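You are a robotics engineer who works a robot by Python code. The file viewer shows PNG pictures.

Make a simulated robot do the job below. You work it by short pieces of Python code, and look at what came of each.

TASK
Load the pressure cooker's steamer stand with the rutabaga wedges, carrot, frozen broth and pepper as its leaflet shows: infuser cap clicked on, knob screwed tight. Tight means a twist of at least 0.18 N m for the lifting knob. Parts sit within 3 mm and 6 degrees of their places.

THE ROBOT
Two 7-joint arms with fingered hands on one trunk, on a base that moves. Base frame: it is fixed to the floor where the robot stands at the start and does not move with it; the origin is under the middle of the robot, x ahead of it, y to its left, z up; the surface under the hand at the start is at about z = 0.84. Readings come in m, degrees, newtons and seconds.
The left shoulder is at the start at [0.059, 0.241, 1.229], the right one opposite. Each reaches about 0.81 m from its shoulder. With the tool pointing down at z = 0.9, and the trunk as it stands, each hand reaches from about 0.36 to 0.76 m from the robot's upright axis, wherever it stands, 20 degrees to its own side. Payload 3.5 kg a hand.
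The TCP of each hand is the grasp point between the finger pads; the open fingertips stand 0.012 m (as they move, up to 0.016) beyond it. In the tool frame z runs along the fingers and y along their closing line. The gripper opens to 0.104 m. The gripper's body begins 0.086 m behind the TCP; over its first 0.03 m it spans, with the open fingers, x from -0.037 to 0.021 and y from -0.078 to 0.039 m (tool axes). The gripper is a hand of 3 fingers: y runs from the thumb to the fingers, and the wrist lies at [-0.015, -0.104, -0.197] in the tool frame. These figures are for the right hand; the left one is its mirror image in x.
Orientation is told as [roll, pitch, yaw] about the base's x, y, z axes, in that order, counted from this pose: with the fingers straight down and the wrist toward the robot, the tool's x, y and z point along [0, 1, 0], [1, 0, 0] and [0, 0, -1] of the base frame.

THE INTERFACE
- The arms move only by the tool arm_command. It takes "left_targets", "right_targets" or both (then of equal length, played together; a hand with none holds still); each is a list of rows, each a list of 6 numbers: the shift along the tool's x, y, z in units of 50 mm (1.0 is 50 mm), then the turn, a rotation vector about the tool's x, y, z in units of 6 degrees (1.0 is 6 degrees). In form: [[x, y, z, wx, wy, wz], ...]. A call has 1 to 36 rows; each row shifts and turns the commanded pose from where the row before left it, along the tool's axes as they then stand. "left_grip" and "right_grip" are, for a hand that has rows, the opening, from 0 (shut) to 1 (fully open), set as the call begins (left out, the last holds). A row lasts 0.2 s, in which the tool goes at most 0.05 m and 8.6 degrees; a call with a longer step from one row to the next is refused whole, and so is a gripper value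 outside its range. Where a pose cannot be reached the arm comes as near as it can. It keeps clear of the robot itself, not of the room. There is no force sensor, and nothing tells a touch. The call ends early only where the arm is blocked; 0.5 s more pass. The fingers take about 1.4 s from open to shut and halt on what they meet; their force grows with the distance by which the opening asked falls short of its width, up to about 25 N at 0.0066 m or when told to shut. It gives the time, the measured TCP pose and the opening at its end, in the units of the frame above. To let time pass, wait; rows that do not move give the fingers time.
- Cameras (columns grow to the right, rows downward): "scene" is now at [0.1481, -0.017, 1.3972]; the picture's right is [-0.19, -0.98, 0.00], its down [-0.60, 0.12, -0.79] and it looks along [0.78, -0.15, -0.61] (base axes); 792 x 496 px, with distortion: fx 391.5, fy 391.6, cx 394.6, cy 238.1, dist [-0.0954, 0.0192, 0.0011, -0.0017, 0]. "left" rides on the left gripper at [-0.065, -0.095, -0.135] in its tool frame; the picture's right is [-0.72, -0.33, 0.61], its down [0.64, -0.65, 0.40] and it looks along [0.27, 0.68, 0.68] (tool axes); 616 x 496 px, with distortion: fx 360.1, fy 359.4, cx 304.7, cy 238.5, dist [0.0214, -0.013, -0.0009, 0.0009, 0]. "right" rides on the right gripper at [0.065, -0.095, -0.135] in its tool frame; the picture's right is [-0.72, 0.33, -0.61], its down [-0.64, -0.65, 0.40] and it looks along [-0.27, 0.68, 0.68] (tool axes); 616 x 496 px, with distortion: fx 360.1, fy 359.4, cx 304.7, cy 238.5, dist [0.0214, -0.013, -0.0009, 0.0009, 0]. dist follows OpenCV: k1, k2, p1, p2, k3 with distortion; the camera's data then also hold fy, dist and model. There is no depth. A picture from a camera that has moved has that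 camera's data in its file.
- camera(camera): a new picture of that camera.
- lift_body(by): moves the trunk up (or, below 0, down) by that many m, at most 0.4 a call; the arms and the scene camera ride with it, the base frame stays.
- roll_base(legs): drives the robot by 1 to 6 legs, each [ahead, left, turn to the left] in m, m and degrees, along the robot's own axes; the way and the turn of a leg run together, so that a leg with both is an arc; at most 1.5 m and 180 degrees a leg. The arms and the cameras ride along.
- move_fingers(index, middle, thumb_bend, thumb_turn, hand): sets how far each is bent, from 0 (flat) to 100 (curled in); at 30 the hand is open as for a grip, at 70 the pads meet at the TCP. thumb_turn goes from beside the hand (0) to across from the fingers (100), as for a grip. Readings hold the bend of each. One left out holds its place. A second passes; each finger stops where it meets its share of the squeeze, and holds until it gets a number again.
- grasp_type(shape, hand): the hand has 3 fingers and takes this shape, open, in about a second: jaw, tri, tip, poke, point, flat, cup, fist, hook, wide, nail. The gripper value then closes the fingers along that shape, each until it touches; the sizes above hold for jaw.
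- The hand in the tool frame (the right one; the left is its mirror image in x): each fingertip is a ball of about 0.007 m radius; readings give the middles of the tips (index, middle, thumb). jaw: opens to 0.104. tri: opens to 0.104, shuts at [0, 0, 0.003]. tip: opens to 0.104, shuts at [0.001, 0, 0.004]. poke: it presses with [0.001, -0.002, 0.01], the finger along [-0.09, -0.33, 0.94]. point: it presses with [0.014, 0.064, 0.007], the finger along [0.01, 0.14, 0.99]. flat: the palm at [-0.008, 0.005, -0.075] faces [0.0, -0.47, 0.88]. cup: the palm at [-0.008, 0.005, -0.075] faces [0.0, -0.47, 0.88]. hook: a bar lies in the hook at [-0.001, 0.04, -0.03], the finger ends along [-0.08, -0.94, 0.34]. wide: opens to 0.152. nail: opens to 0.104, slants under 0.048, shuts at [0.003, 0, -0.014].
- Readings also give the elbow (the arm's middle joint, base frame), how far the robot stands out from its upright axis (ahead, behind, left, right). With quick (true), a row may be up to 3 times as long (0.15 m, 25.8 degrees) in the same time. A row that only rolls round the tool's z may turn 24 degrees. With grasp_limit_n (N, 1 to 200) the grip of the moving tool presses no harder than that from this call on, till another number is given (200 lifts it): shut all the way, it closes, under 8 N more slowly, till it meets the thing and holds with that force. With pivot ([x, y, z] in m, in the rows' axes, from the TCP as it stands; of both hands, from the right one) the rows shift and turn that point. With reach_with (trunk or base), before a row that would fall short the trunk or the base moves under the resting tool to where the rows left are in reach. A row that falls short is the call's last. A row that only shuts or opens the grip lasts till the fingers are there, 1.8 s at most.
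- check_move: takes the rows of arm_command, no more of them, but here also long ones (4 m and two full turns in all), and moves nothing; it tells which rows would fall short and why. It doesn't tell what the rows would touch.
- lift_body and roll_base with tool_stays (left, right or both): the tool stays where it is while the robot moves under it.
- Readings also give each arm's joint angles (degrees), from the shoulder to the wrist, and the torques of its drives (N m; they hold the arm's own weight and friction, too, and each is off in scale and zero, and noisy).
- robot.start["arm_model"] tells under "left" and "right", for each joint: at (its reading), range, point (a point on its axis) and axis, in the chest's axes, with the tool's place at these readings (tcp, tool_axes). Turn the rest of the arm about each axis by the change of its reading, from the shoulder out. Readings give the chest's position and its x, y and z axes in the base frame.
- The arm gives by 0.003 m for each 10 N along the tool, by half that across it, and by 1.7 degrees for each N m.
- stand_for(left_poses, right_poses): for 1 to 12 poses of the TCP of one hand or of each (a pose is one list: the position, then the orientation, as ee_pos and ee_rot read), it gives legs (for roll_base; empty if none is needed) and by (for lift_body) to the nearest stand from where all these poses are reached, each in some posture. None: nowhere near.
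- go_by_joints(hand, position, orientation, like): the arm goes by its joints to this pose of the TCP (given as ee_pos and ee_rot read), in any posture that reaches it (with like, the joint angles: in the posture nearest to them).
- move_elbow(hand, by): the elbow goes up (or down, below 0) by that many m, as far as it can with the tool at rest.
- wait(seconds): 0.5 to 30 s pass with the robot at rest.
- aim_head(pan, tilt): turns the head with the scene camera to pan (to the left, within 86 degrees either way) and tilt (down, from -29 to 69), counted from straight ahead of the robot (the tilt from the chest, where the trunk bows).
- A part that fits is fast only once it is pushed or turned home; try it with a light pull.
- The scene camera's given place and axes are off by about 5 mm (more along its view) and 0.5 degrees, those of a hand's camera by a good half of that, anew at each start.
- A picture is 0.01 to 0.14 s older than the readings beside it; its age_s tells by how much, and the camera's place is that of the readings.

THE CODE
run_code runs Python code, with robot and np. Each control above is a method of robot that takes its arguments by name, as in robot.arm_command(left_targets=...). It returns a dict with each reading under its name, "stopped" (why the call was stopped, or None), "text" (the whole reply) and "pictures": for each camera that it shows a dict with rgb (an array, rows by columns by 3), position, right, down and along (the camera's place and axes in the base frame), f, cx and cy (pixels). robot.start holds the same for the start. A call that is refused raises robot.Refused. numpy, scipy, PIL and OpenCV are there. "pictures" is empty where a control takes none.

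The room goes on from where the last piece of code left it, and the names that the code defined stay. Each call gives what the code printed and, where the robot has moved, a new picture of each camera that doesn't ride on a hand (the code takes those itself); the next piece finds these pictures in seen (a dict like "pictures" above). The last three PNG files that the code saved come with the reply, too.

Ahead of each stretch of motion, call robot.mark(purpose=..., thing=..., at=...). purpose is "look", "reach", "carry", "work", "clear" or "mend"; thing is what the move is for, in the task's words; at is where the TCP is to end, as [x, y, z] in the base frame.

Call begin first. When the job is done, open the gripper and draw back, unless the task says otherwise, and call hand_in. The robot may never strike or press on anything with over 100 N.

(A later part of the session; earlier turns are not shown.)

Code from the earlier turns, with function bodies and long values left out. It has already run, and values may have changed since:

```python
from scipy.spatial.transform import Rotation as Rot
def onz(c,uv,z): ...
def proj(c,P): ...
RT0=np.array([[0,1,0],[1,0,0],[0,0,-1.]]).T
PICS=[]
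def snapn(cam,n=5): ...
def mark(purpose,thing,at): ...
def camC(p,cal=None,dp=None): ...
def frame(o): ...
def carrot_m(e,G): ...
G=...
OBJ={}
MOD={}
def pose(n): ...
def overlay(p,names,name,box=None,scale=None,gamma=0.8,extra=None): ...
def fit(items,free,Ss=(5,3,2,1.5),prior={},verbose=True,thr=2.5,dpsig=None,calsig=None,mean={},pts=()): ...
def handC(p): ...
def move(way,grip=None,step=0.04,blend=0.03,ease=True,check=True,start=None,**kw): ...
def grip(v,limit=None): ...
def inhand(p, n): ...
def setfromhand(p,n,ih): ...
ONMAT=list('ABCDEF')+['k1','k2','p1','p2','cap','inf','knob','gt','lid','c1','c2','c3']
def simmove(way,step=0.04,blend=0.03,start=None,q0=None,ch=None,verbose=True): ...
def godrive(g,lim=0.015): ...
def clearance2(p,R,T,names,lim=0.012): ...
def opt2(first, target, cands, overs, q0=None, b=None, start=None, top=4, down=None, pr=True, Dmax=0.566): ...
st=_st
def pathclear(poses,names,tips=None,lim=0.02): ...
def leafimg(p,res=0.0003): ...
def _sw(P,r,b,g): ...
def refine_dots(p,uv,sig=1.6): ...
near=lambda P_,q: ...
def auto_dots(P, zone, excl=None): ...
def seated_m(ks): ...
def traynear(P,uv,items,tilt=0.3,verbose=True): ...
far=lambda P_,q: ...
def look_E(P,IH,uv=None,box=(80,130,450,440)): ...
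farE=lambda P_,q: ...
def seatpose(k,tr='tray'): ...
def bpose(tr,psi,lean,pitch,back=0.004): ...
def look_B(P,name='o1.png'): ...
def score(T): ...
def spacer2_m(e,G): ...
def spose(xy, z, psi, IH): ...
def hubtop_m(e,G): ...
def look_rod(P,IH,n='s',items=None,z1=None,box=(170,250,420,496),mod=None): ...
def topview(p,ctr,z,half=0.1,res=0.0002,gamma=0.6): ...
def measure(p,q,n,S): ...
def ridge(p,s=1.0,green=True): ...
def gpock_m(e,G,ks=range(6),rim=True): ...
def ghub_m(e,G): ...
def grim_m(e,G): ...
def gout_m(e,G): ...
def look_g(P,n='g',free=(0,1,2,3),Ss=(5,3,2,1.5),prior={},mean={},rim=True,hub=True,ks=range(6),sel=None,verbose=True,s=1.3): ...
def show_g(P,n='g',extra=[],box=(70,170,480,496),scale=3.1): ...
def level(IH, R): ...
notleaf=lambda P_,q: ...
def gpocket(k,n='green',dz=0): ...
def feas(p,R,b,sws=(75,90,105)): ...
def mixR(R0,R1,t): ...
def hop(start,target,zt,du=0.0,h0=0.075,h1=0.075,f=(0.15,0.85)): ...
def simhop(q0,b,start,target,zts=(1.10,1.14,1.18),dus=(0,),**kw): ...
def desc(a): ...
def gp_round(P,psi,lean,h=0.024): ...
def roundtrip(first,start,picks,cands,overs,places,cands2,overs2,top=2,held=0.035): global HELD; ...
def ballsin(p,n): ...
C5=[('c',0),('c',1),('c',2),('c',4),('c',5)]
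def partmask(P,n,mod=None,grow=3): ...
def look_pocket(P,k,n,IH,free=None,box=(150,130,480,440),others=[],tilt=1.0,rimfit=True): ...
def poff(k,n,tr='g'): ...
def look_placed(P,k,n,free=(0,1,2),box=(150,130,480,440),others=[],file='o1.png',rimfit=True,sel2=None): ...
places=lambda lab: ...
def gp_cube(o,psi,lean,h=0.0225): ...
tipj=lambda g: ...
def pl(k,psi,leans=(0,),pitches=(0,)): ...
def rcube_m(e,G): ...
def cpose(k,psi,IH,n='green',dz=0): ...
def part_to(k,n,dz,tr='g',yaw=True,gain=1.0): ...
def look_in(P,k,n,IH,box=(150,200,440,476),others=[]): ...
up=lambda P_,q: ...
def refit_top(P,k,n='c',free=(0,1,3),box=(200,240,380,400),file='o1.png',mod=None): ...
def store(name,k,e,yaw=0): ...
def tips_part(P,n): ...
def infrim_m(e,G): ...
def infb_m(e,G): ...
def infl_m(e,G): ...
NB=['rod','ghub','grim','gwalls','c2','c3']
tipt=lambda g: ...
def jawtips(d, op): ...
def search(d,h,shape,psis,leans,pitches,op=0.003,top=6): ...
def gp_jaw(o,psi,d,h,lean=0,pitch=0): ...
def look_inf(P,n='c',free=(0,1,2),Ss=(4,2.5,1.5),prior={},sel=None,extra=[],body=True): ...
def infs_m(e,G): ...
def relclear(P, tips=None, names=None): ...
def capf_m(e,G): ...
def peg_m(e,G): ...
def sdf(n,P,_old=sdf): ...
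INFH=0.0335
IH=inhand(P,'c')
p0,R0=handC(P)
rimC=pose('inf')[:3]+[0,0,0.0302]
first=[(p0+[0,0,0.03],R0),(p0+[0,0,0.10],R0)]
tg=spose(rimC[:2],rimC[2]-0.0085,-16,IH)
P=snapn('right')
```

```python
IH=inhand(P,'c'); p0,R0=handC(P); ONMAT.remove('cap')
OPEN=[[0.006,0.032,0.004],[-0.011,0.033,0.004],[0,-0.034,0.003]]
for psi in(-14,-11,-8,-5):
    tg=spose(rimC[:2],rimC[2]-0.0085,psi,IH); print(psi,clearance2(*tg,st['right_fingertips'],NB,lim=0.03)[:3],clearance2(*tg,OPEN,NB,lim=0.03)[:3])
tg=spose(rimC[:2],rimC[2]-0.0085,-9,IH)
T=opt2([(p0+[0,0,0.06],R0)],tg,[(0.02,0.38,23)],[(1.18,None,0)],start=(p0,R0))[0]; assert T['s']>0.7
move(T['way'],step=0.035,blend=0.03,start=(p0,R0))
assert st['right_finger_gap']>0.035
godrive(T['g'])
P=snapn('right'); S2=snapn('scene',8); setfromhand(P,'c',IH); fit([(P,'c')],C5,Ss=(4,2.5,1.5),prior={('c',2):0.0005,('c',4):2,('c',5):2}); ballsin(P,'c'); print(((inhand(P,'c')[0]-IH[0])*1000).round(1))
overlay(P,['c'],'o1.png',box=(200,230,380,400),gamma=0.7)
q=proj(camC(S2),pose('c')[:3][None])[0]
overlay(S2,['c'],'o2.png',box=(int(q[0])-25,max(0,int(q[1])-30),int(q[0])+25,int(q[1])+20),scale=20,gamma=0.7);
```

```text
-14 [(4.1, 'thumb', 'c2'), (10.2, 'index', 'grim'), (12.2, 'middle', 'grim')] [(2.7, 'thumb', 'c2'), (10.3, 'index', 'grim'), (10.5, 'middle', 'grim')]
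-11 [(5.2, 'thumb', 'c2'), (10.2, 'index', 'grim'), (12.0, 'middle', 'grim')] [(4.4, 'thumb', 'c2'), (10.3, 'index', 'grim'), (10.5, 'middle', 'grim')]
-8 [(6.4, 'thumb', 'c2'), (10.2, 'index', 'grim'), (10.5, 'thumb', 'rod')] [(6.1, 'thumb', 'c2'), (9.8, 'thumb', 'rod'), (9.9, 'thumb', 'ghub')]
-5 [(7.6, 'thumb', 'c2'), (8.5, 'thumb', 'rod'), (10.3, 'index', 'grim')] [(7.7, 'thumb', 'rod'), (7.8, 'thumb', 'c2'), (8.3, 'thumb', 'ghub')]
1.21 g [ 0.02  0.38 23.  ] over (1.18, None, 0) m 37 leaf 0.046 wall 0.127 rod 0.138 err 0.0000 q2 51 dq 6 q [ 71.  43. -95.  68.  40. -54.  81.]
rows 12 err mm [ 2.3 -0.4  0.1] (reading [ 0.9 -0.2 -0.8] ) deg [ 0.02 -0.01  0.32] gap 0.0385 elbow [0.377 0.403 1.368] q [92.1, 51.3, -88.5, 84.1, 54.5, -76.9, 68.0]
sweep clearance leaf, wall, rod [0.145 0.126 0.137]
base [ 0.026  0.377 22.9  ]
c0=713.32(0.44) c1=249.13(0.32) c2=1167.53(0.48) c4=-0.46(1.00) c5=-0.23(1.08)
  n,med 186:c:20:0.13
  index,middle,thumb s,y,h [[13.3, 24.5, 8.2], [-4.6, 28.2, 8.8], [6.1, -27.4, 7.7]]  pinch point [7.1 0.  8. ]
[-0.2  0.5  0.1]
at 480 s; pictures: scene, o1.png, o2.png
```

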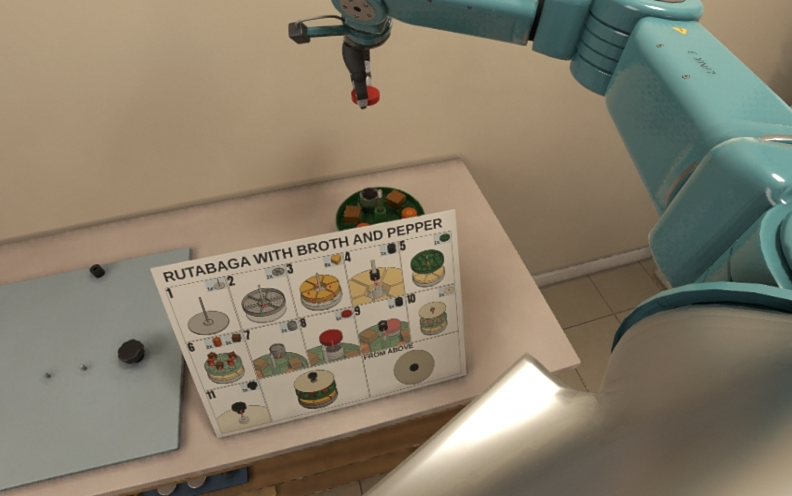

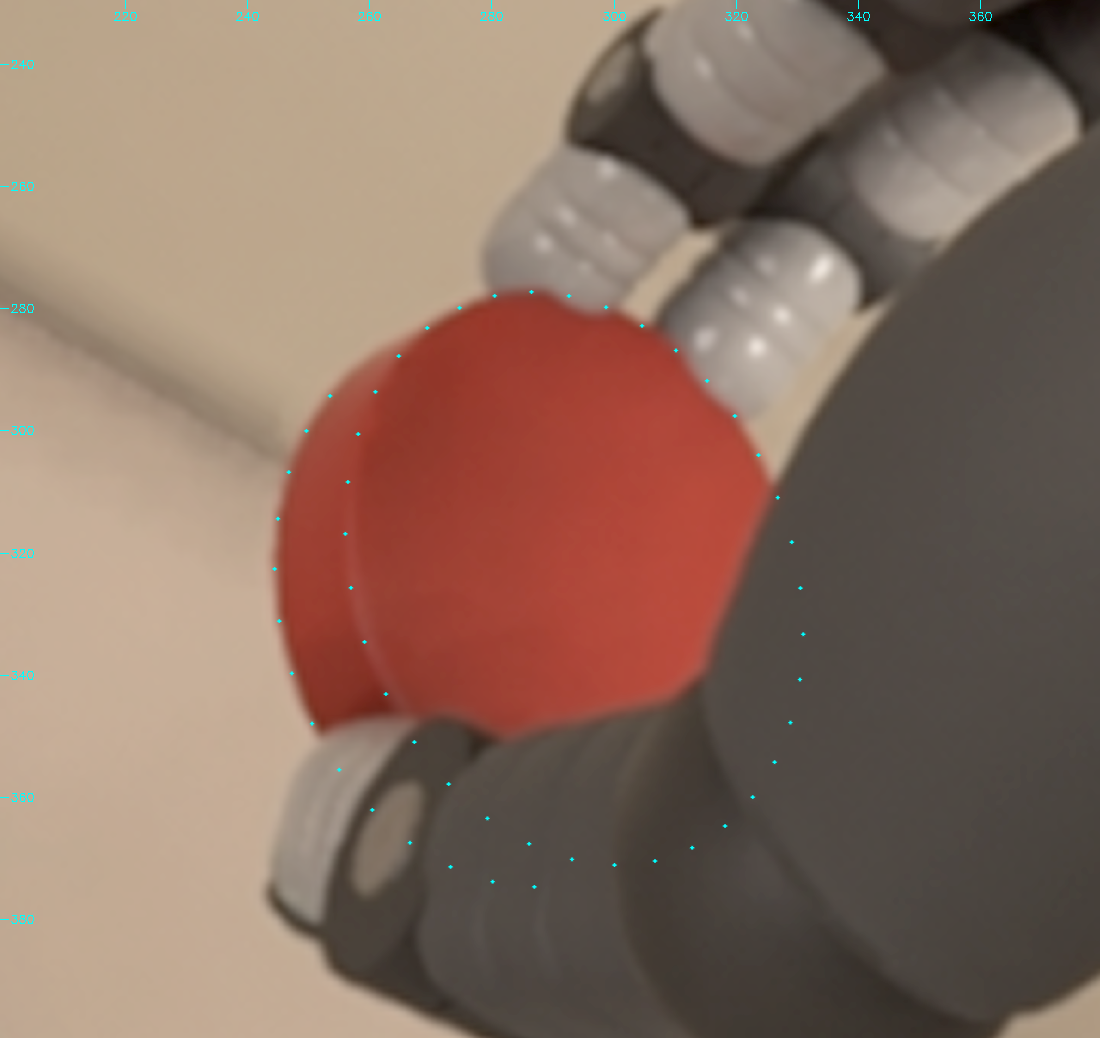

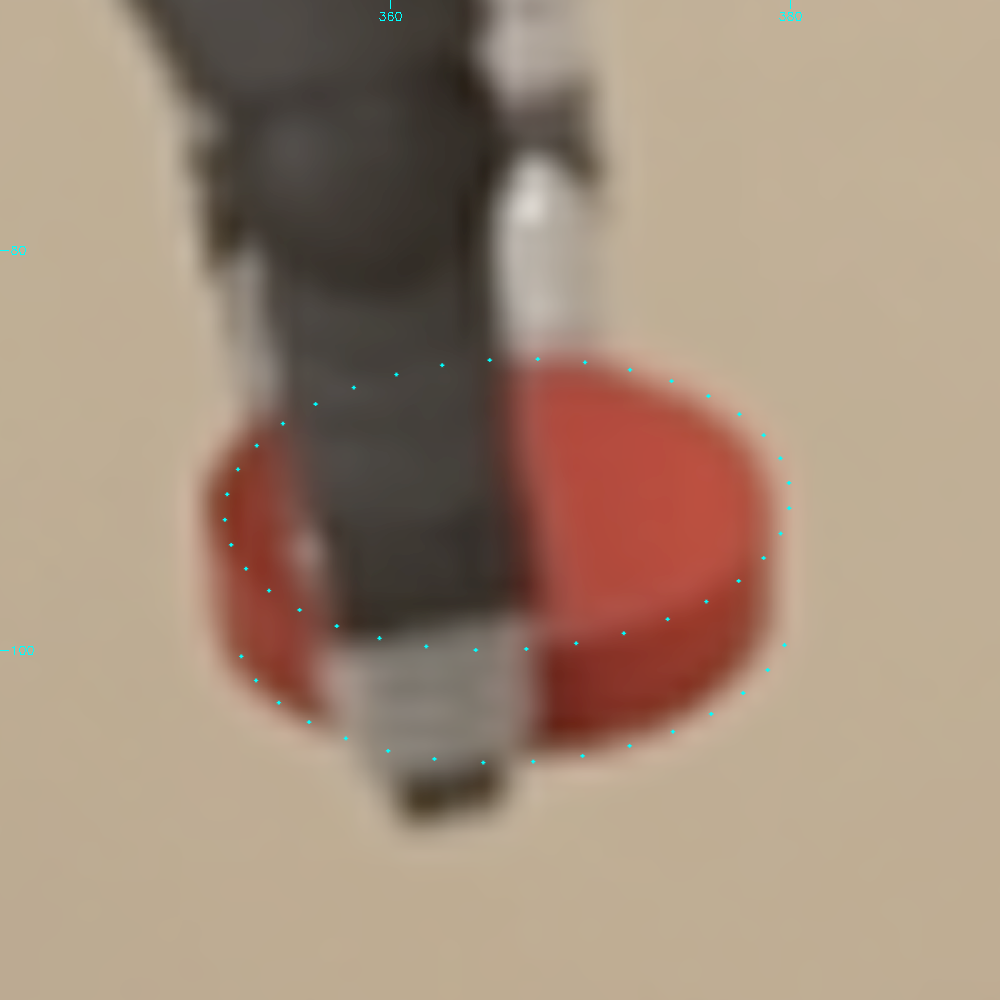

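```python
IHn=inhand(P,'c'); IH=((IH[0]+IHn[0])/2,Rot.from_matrix([IH[1],IHn[1]]).mean().as_matrix())
tg=spose(rimC[:2],rimC[2],-8,IH); print(Rot.from_matrix(tg[1]@RT0.T).as_euler('xyz',degrees=True))
way=[(tg[0]+[0,0,0.10],tg[1]),(tg[0]+[0,0,0.024],tg[1])]
s=simmove(way); print(pathclear(s['poses'],['rod','ghub','grim','c2','c3'])); assert s['m']>15 and s['leaf']>0.02 and s['err']<0.002
move(way,step=0.03,blend=0.04)
P=snapn('right',8); OBJ['g']=list(pose('green'))
G['i_rr']=0.0187
def look_cap(P,IH,fitcap=True,rim=True,box=(130,220,400,470),file='o1.png',scale=4.2):
    setfromhand(P,'c',IH)
    if fitcap: fit([(P,'c')],C5,Ss=(3,2,1.5),prior={('c',0):0.0007,('c',1):0.0007,('c',2):0.0004,('c',4):0.7,('c',5):0.7}); print('  in-hand change',((inhand(P,'c')[0]-IH[0])*1000).round(1))
    m=partmask(P,'c'); selc=lambda P_,q:m[np.clip(q[:,1],0,495).astype(int),np.clip(q[:,0],0,615).astype(int)]==0
    def setinf(e):
        o=gpocket(0,'g'); t,R=frame(o); OBJ['i']=[*(t+R@np.array([e[0],e[1],INFH-0.0302])),0,o[4],o[5]]
    OBJ['g']=list(pose('green')); setinf(INFE); m2=m|partmask(P,'i',infb_m)
    for n in('c2','c3','k1'): m2|=partmask(P,n,rcube_m if n[0]=='c' else carrot_m,grow=1)
    sel=lambda P_,q:m2[np.clip(q[:,1],0,495).astype(int),np.clip(q[:,0],0,615).astype(int)]==0
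    look_g(P,free=range(6),Ss=(6,4,2.5,1.5),prior={('g',0):0.003,('g',1):0.003,('g',4):0.8,('g',5):0.8,('g',3):2},mean={('g',2):0.9178,('g',4):0,('g',5):0},sel=sel,hub=True)
    setinf(INFE)
    def rep(lab):
        t,R=frame(pose('i')); rimp=t+R@np.array([0,0,0.0302]); d=(pose('c')[:3]-rimp)*1000; print('  cap bottom minus rim (%s) u,v,z mm'%lab,d.round(1)); return d
    d=rep('by tray')
    if rim:
        fit([(ridge(P,0.8,green=False),'i',infrim_m,selc)],[('i',0),('i',1)],Ss=(3,2,1.5),thr=1.5,prior={('i',0):0.002,('i',1):0.002}); d=rep('by rim'); poff(0,'i')
    if file: overlay(P,['c',('i',infrim_m),('g',gpock_m),('g',gout_m),('g',ghub_m)],file,box=box,scale=scale,gamma=0.7)
    return d
INFE=(0.0007,-0.0007); MOD['i']=infb_m
d=look_cap(P,IH)
```

```text
[-0.9895 -1.0751 -8.    ]
sim q [ 73.  45. -95.  73.  41. -57.  80.] err 0.0000 margin 38 (j6) leaf 0.070 wall 0.124 q2max 51 dq 4 elb [0.43 0.08 1.29]
[(13.7, ('thumb', 'rod'))]
rows 8 err mm [ 0.4 -1.4  0.1] (reading [ 2.4 -0.1 -0.6] ) deg [ 0.14  0.02 -0.32] gap 0.0377 elbow [0.423 0.076 1.281] q [71.8, 44.7, -92.4, 72.2, 40.6, -56.9, 79.0]
c0=711.27(0.32) c1=253.79(0.23) c2=978.22(0.37) c4=-0.11(0.59) c5=-0.20(0.63)
  n,med 188:c:16:0.22
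  in-hand change [ 0.4 -0.6  0.1]
g0=654.55(0.17) g1=244.57(0.16) g2=916.98(0.29) g3=10.08(0.16) g4=0.73(0.14) g5=-0.19(0.22)
  n,med 188r:g:14:0.42 188:g:14:0.12 188:g:32:0.22
  cap bottom minus rim (by tray) u,v,z mm [ 0.9  0.4 24.4]
i0=710.83(0.19) i1=254.44(0.16)
  n,med 188r:i:12:0.34
  cap bottom minus rim (by rim) u,v,z mm [ 0.5 -0.3 24.4]
  i in pocket 0: radial, tangential, height mm [ 1.2 -0.1  3.3] tilt 0.0 yaw -10.1
at 482 s; pictures: scene, o1.png
```

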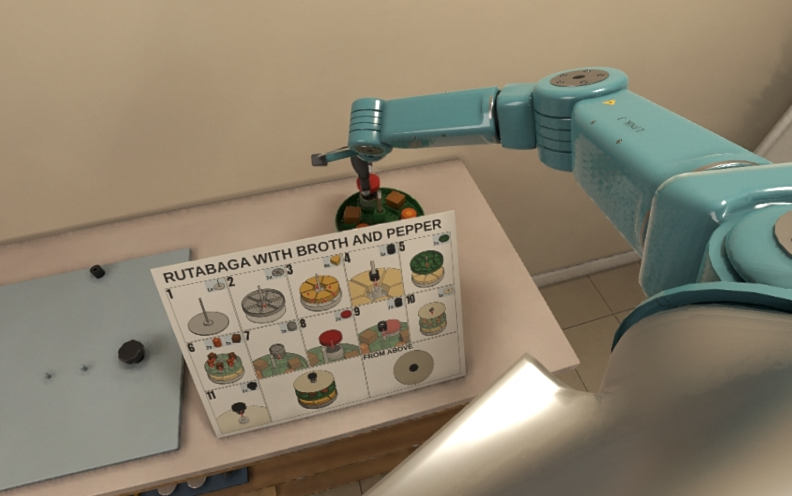

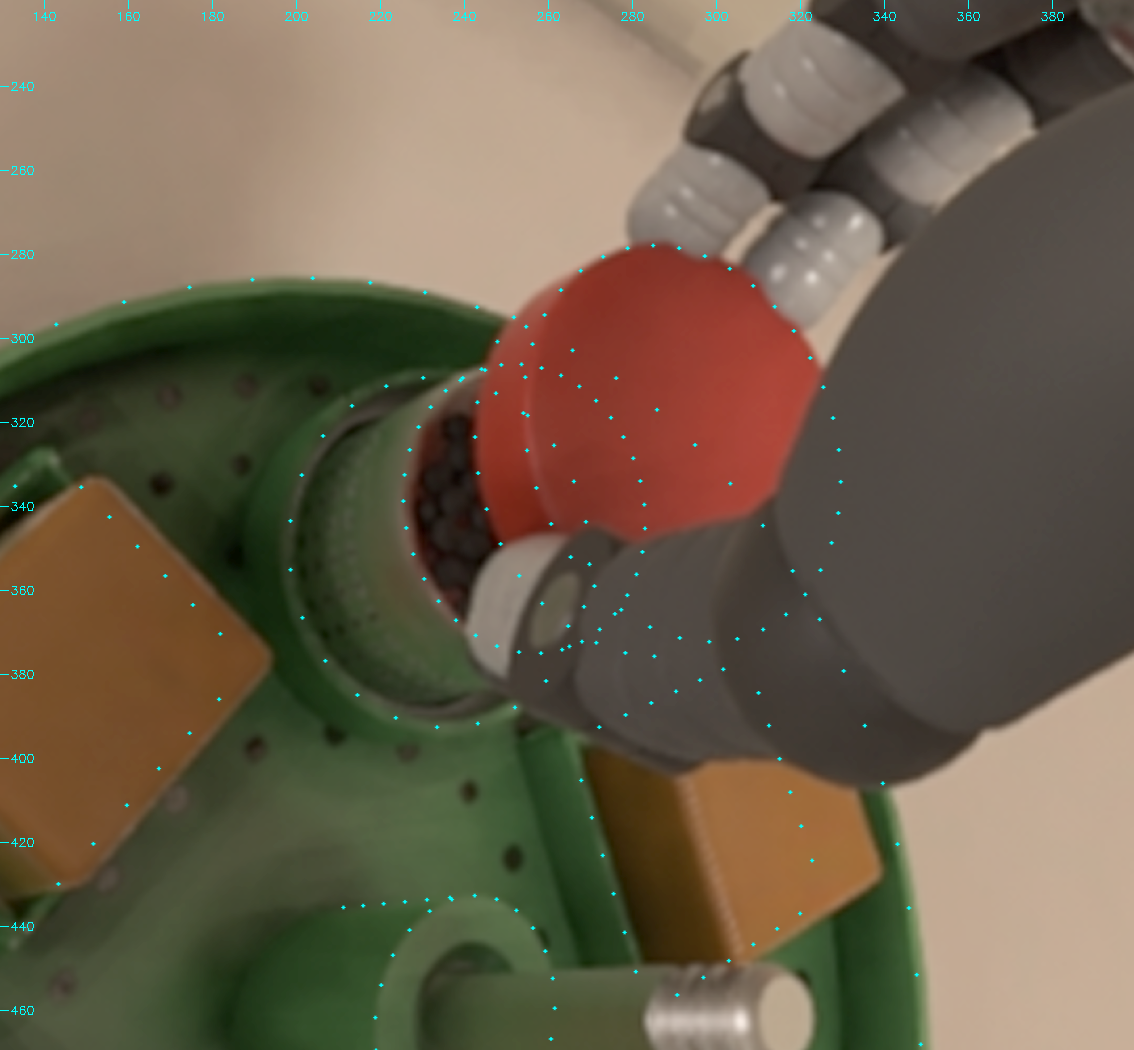

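```python
p0,R0=handC(P); tp=p0+np.r_[-d[:2]*1e-3*0.8,-(d[2]-3.5)*1e-3]
move([(np.r_[tp[:2],p0[2]-0.008],R0),(tp,R0)],step=0.007,blend=0.002,start=(p0,R0))
P=snapn('right',8); INFE=(0.0010,-0.0004); d=look_cap(P,IH,rim=False,box=(150,220,400,450))
S3=snapn('scene',16); q=proj(camC(S3),pose('c')[:3][None])[0]
overlay(S3,['c',('i',infb_m)],'o2.png',box=(int(q[0])-25,max(0,int(q[1])-20),int(q[0])+25,int(q[1])+30),scale=20,gamma=0.6);
```

```text
rows 4 err mm [1.  2.  1.6] (reading [2.3 3.9 0.7] ) deg [ 0.07 -0.03 -0.03] gap 0.0377 elbow [0.421 0.085 1.275] q [69.6, 42.7, -92.4, 68.8, 39.4, -54.7, 79.6]
c0=712.03(0.31) c1=255.99(0.23) c2=958.88(0.37) c4=-0.06(0.59) c5=-0.33(0.62)
  n,med 189:c:19:0.24
  in-hand change [ 0.4 -0.5  0.1]
g0=654.27(0.22) g1=244.84(0.17) g2=918.30(0.29) g3=9.98(0.25) g4=0.28(0.12) g5=-0.16(0.25)
  n,med 189r:g:8:0.43 189:g:13:0.08 189:g:21:0.24
  cap bottom minus rim (by tray) u,v,z mm [1.7 1.8 3.9]
at 484 s; pictures: scene, o1.png, o2.png
```

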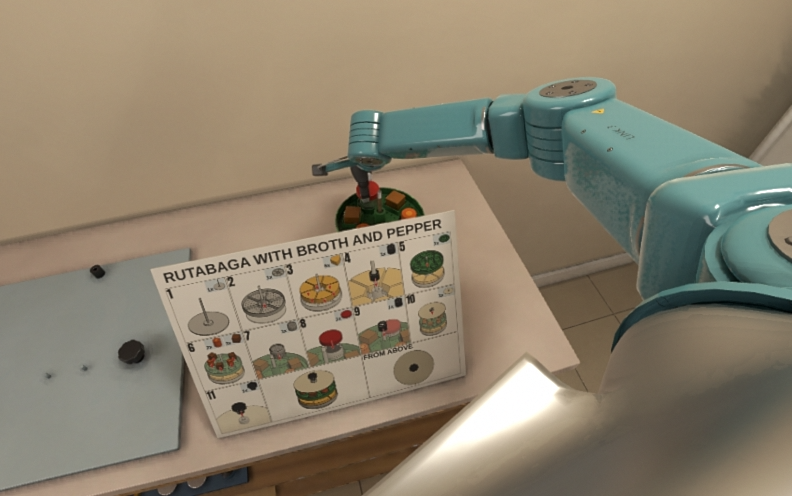

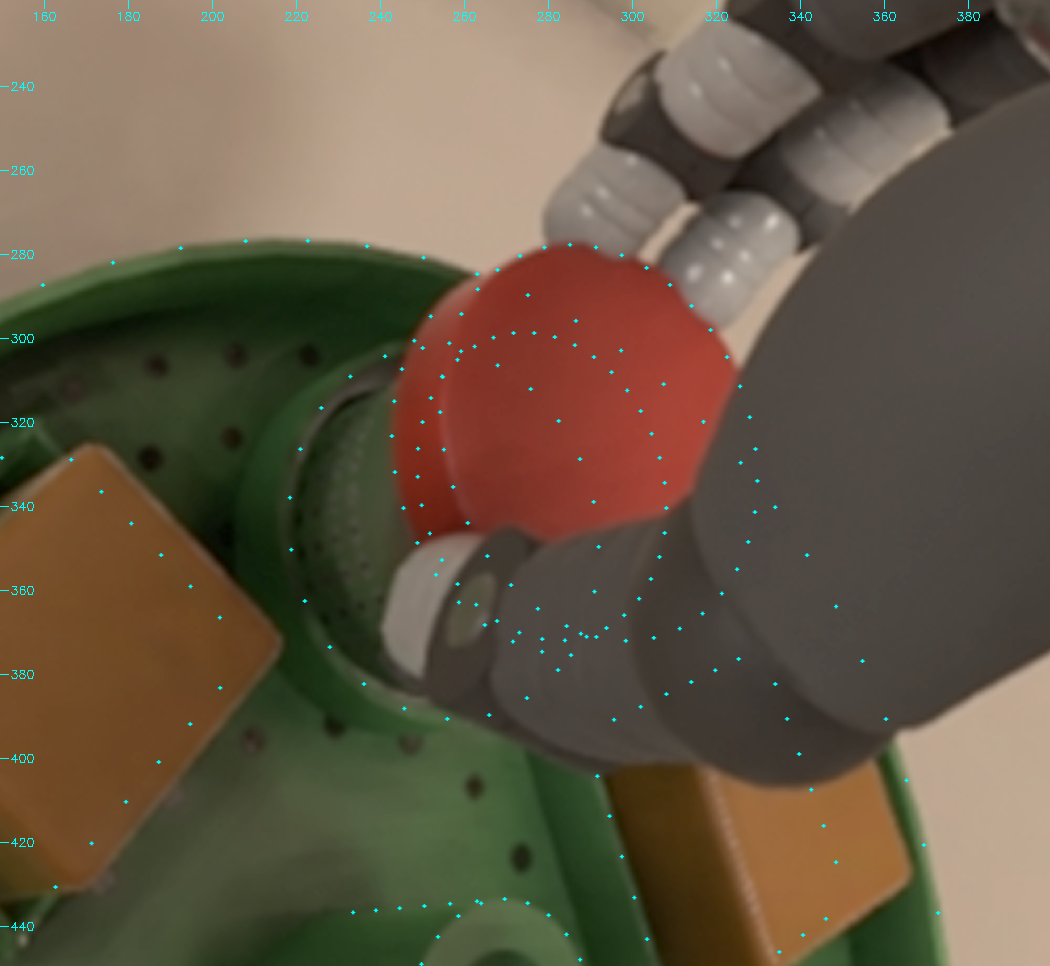

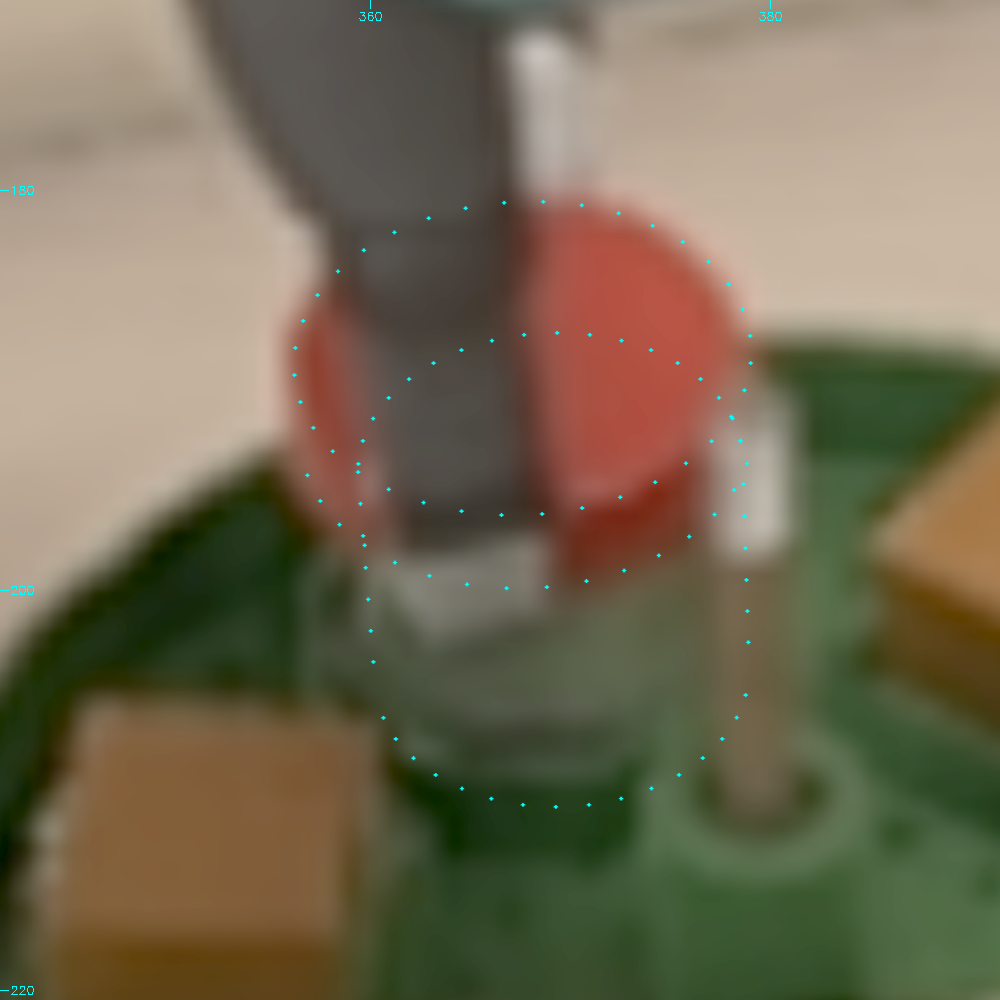

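```python
from scipy.ndimage import map_coordinates, gaussian_filter
from scipy.optimize import least_squares
def patchimg(p,c,X,half=0.004,n=25,d=(0,0)):
    t=np.linspace(-half,half,n); U,V=np.meshgrid(t,t,indexing='ij'); Q=np.c_[X[0]+U.ravel(),X[1]+V.ravel(),np.full(n*n,X[2])]
    q=proj(c,Q)+d; L=p.setdefault('_L',gaussian_filter(np.sqrt(p['rgb'].astype(np.float32)+4),(0.6,0.6,0)))
    v=np.stack([map_coordinates(L[...,k],[q[:,1],q[:,0]],order=1,mode='nearest') for k in range(3)],1); A=np.c_[np.ones(n*n),U.ravel(),V.ravel()]; v=v-A@np.linalg.lstsq(A,v,rcond=None)[0]
    return v.ravel()/(np.linalg.norm(v)+1e-9)
def track(A,B,Xs,half=0.004,S=6,verbose=True,rot=0.1):
    # where do the world points Xs (as they lie in picture A's frame) show in B; gives the shift of that world in B's frame
    ca,cb=camC(A,dp=A.get('dp')),camC(B,dp=B.get('dp')); obs=[]
    for X in Xs:
        a=patchimg(A,ca,X,half); best=max(((a@patchimg(B,cb,X,half,d=(i,j)),i,j) for i in range(-S,S+1) for j in range(-S,S+1)))
        r=least_squares(lambda d:a-patchimg(B,cb,X,half,d=d),np.array(best[1:],float),diff_step=None,x_scale=1,method='trf',jac='3-point') if False else None
        for stp in(0.4,0.15):
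            best=max(((a@patchimg(B,cb,X,half,d=(best[1]+i*stp,best[2]+j*stp)),best[1]+i*stp,best[2]+j*stp) for i in(-2,-1,0,1,2) for j in(-2,-1,0,1,2)))
        obs.append((best[0],proj(cb,np.array(X))+best[1:]))
    k=[i for i,o in enumerate(obs) if o[0]>0.75]; X=np.array(Xs)[k]; uv=np.array([obs[i][1] for i in k]); m=cb['position']
    f=lambda x:np.r_[((proj(cb,(X-m)@Rot.from_rotvec(np.radians(x[3:])).as_matrix().T+m+x[:3]*1e-3)-uv)/0.3).ravel(),x[3:]/rot,x[:3]/4]
    r=least_squares(f,np.zeros(6),loss='soft_l1'); x=r.x; Rr=Rot.from_rotvec(np.radians(x[3:])).as_matrix()
    if verbose: print('ncc',[round(o[0],2) for o in obs],'res',(r.fun[:-6]*0.3).round(1),'x',x.round(2))
    return lambda Y:Rr@(np.array(Y)-m)+m+x[:3]*1e-3
A,B=PICS[188],PICS[189]; ca=camC(A,dp=A.get('dp')); zf=0.917+0.003
Xs=[onz(ca,np.array(uv,float),z) for uv,z in(((205.5,311.5),zf),((188,311.5),zf),((167.5,334.5),zf),((190,397),zf),((241,408),zf),((251.5,423.5),zf),((226.5,398),zf),((152,334),zf+0.03),((193,376),zf+0.03),((338,426),zf+0.03),((243,434),0.957))]
F=track(A,B,Xs)
rimA=np.array([0.71083,0.25444,0.9538]); print('rim in B',F(rimA)); print('cap-rim',((pose('c')[:3]-F(rimA))*1000).round(1))
```

```text
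ncc [np.float64(0.95), np.float64(0.85), np.float64(0.87), np.float64(0.74), np.float64(0.98), np.float64(0.99), np.float64(0.94), np.float64(0.96), np.float64(0.96), np.float64(0.95), np.float64(0.9)] res [-0.2  0.1  0.2 -0.6 -0.9  0.8 -0.3  0.1 -0.5 -0.1  0.1  0.5  0.2  0.1 -0.1 -0.1  0.3 -0.2  0.6 -0.3] x [-0.81  0.51  0.1  -0.01 -0.35 -0.17]
rim in B [0.7107 0.2547 0.9544]
cap-rim [1.3 1.3 4.5]
at 484 s; pictures: none, as the robot has not moved
```

```python
IHc=inhand(P,'c'); IHc=(IHc[0],IH[1])
def cap_rel(P,verbose=True):
    setfromhand(P,'c',IHc); fit([(P,'c')],C5,Ss=(3,2,1.5),prior={('c',0):0.001,('c',1):0.001,('c',2):0.0007,('c',4):1,('c',5):1},verbose=2); 
    F=track(A,P,Xs,verbose=verbose); d=(pose('c')[:3]-F(rimA))*1000
    print('  in-hand change',((inhand(P,'c')[0]-IHc[0])*1000).round(1),'cap-rim',d.round(1),'tau',st['right_joint torques']); return d
p0,R0=handC(P); tp=p0+[-0.0013,-0.0013,-0.0018]
move([(tp,R0)],ease=False,start=(p0,R0))
P=snapn('right',8); d=cap_rel(P)
```

```text
rows 1 err mm [ 2.   0.3 -0.7] (reading [ 2.4  1.5 -1.2] ) deg [-0.16 -0.03  0.01] gap 0.0374 elbow [0.421 0.085 1.275] q [69.4, 42.7, -92.4, 68.7, 39.2, -54.4, 79.7]
c0=712.76(0.45) c1=254.96(0.33) c2=956.39(0.61) c4=-0.18(0.76) c5=-0.44(0.83)
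ncc [np.float64(0.94), np.float64(0.82), np.float64(0.82), np.float64(0.75), np.float64(0.98), np.float64(0.99), np.float64(0.91), np.float64(0.96), np.float64(0.94), np.float64(0.96), np.float64(0.86)] res [-0.3  0.4  0.4 -1.  -1.3  0.8 -0.7 -0.2 -0.2  0.1 -0.4 -0.   0.3  0.5  0.4 -0.  -0.1  0.   0.3 -0.3  1.3 -0.2] x [ 0.16  0.57 -0.36 -0.02 -0.32 -0.1 ]
  in-hand change [ 0.   0.1 -0. ] cap-rim [1.1 0.1 2.4] tau [11.32, 1.6, 4.13, 0.29, -0.46, 0.06, 0.03]
at 484 s; pictures: scene
```

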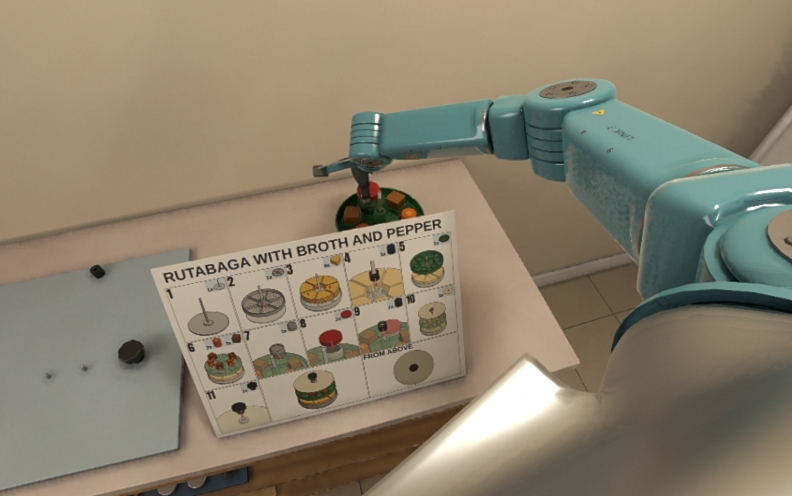

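```python
p0,R0=handC(P); tp=p0+[-0.0010,0,-0.006]
move([(p0+[-0.0010,0,-0.001],R0),(tp,R0)],step=0.003,blend=0.0005,ease=False,start=(p0,R0))
P=snapn('right',8); d=cap_rel(P); look_cap(P,IHc,rim=False,box=(150,220,400,480));
```

```text
rows 3 err mm [-1.1 -0.5  0.3] (reading [ 0.1  0.7 -0.7] ) deg [0.12 0.08 0.04] gap 0.0371 elbow [0.424 0.084 1.273] q [70.6, 42.6, -95.2, 68.9, 39.7, -53.6, 81.4]
c0=711.34(0.44) c1=254.38(0.31) c2=950.93(0.59) c4=-0.31(0.69) c5=-0.45(0.78)
ncc [np.float64(0.96), np.float64(0.88), np.float64(0.73), np.float64(0.9), np.float64(0.84), np.float64(0.96), np.float64(0.64), np.float64(0.93), np.float64(0.93), np.float64(0.9), np.float64(0.78)] res [-0.4  0.3 -0.  -0.4 -1.  -0.8  0.2 -0.4 -0.3  0.3  0.1  0.2  0.1  0.7  0.5 -0.1  0.  -0.1] x [ 0.62 -0.59 -0.26 -0.01 -0.   -0.11]
  in-hand change [-0.   0.7 -0.3] cap-rim [ 0.1  0.7 -2.6] tau [11.26, 1.81, 4.39, -0.02, -0.47, 0.03, 0.06]
c0=711.21(0.32) c1=254.38(0.23) c2=950.78(0.37) c4=-0.04(0.56) c5=-0.09(0.61)
  n,med 192:c:20:0.31
  in-hand change [-0.   0.6 -0.1]
g0=655.00(0.15) g1=243.76(0.12) g2=917.46(0.22) g3=10.02(0.15) g4=0.17(0.14) g5=0.00(0.21)
  n,med 192r:g:12:0.20 192:g:13:0.15 192:g:32:0.23
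  cap bottom minus rim (by tray) u,v,z mm [ 0.   1.2 -3.2]
at 485 s; pictures: scene, o1.png
```

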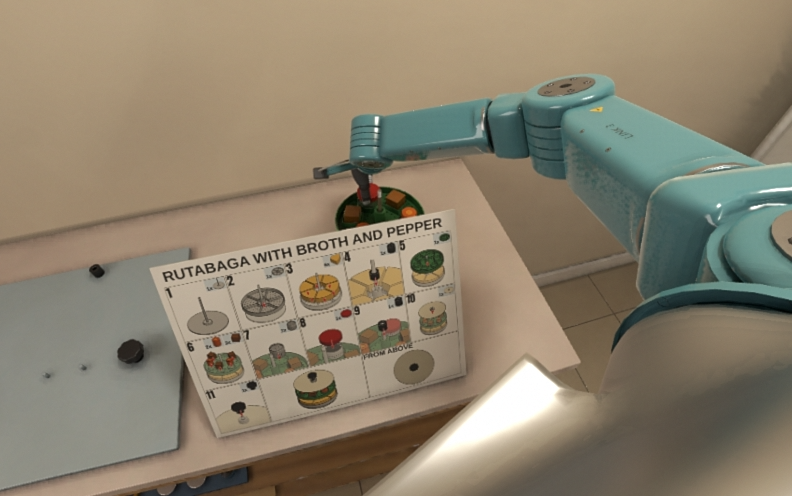

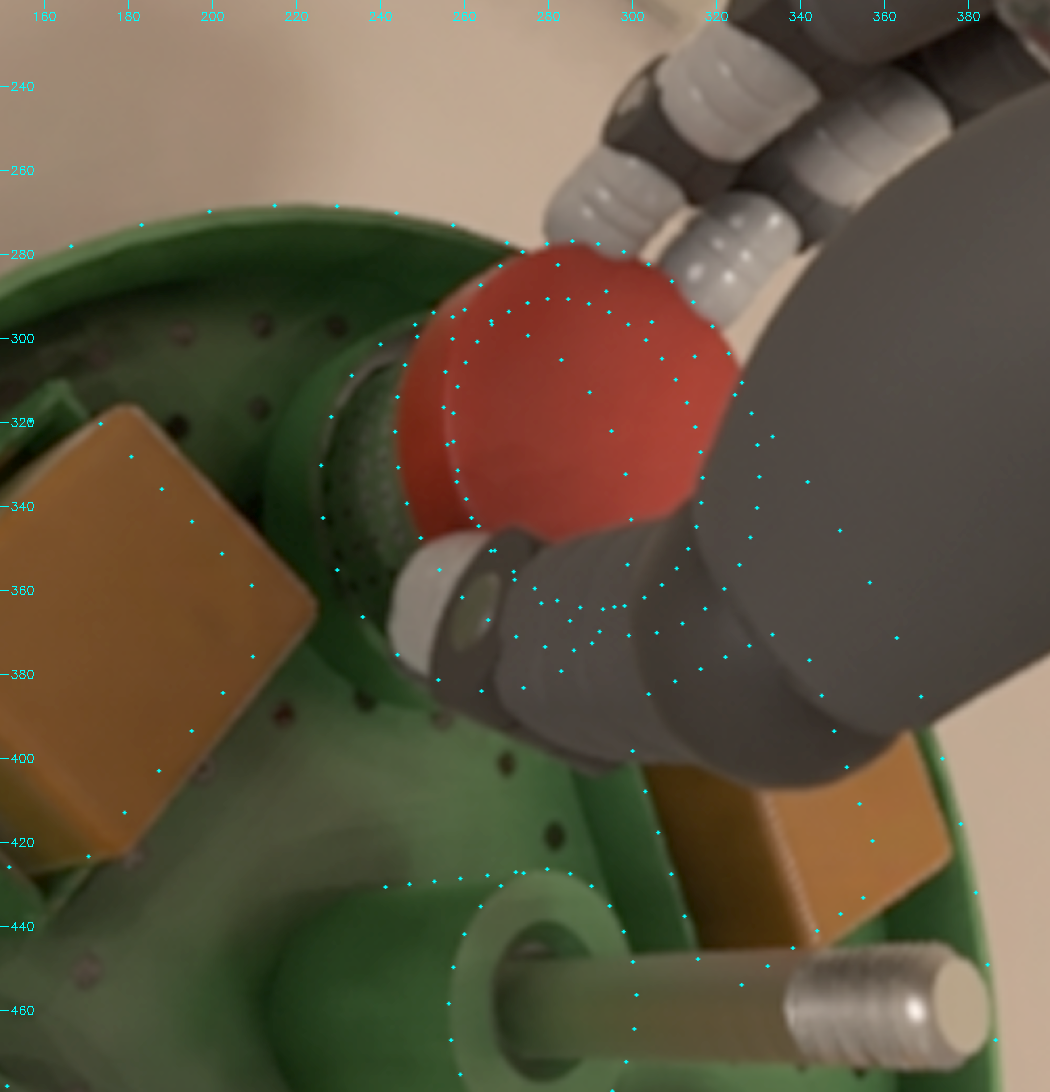

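```python
p0,R0=handC(P); tp=p0+[0,0,-0.006]; mark('work','infuser cap',tp); PC3=P
move([(tp,R0)],step=0.002,ease=False,start=(p0,R0))
P=snapn('right',8); d=cap_rel(P); look_cap(P,IHc,rim=False,box=(150,220,420,490));
```

```text
rows 4 err mm [0.4 0.6 0.3] (reading [-0.2  0.8 -3.1] ) deg [ 0.   -0.13  0.01] gap 0.0379 elbow [0.426 0.086 1.271] q [69.9, 42.2, -95.2, 68.0, 39.3, -52.9, 81.6]
c0=710.00(0.43) c1=255.38(0.33) c2=944.70(0.58) c4=-0.29(0.82) c5=-0.51(0.87)
ncc [np.float64(0.96), np.float64(0.87), np.float64(0.6), np.float64(0.9), np.float64(0.77), np.float64(0.92), np.float64(0.71), np.float64(0.91), np.float64(0.94), np.float64(0.82), np.float64(0.77)] res [ 0.3  0.1 -0.2 -0.7 -0.7 -1.1  0.2  0.  -0.1 -0.3  0.1  0.6  0.2  1.   1.3 -0.3 -1.6  0.2] x [ 3.91  0.7   1.21  0.02  0.71 -0.63]
  in-hand change [ 0.1 -1.1  0.2] cap-rim [-2.1  1.1 -9.2] tau [10.81, 1.5, 3.96, -0.1, -0.41, 0.0, 0.06]
c0=710.02(0.31) c1=255.43(0.25) c2=944.76(0.36) c4=-0.13(0.62) c5=-0.43(0.64)
  n,med 193:c:14:0.85
  in-hand change [ 0.2 -1.1  0.2]
g0=655.28(0.15) g1=244.82(0.13) g2=918.27(0.21) g3=9.66(0.16) g4=0.12(0.13) g5=1.15(0.20)
  n,med 193r:g:12:0.52 193:g:14:0.19 193:g:27:0.20
  cap bottom minus rim (by tray) u,v,z mm [-2.2  1.5 -8.9]
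at 487 s; pictures: scene, o1.png
```

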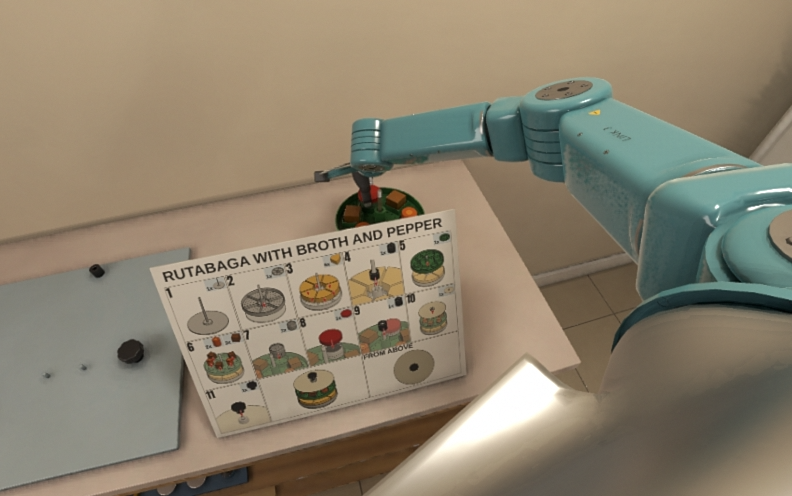

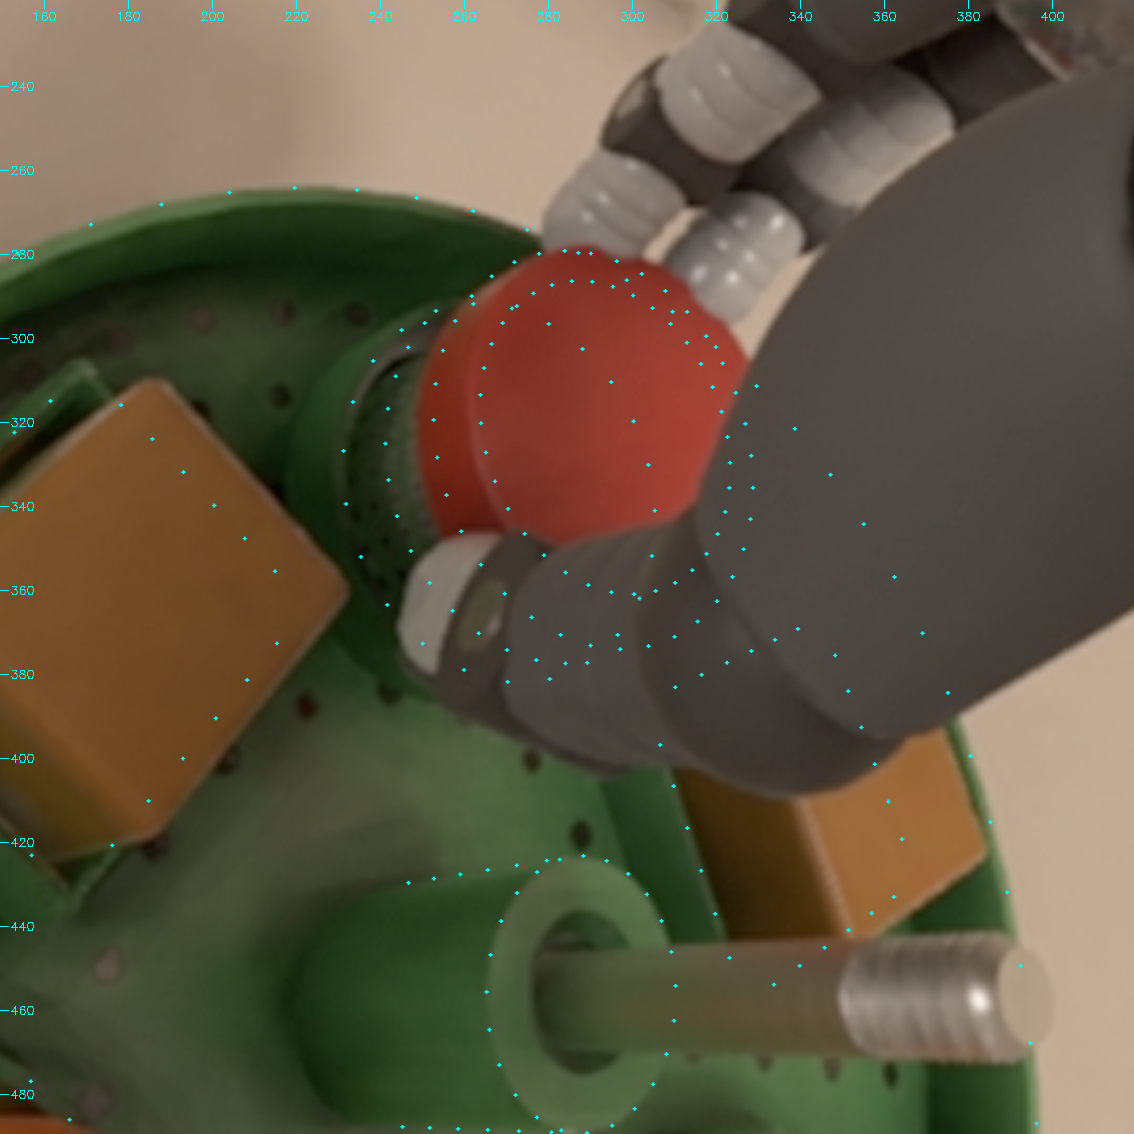

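```python
def cap_fit(P,Ss=(8,5,3,2,1.5),pz=0.003,pt=5):
    fit([(P,'c')],C5,Ss=Ss,prior={('c',0):0.002,('c',1):0.002,('c',2):pz,('c',4):pt,('c',5):pt})
    o=gpocket(0,'g'); t,R=frame(o); tc,Rc=frame(pose('c')); print('  cap bottom in pocket frame',(R.T@(tc-t)*1000).round(1),'axis',np.degrees(R.T@Rc[:,2])[:2].round(1)); ballsin(P,'c')
setfromhand(P,'c',IHc); OBJ['c'][1]-=0.001; OBJ['c'][2]+=0.002
cap_fit(P)
overlay(P,['c'],'o1.png',box=(220,250,350,380),gamma=0.6)
S3=snapn('scene',16); q=proj(camC(S3),pose('c')[:3][None])[0]
overlay(S3,['c'],'o2.png',box=(int(q[0])-25,max(0,int(q[1])-20),int(q[0])+25,int(q[1])+30),scale=20,gamma=0.6);
print(st['right_fingertips'],st['right_bend'])
```

```text
c0=711.57(1.09) c1=253.28(0.67) c2=947.00(1.43) c4=-0.57(1.08) c5=1.92(1.39)
  n,med 193:c:18:0.11
  cap bottom in pocket frame [ 0.3 -0.9 26.8] axis [0.9 0.6]
  index,middle,thumb s,y,h [[14.2, 24.4, 6.5], [-3.3, 27.8, 7.8], [6.8, -26.9, 6.3]]  pinch point [8.3 0.  6.1]
[[0.0068, 0.0234, 0.0039], [-0.0107, 0.0268, 0.0029], [-0.0006, -0.0279, 0.0032]] [58.0, 55.0, 55.0, 100.0]
at 487 s; pictures: o1.png, o2.png
```

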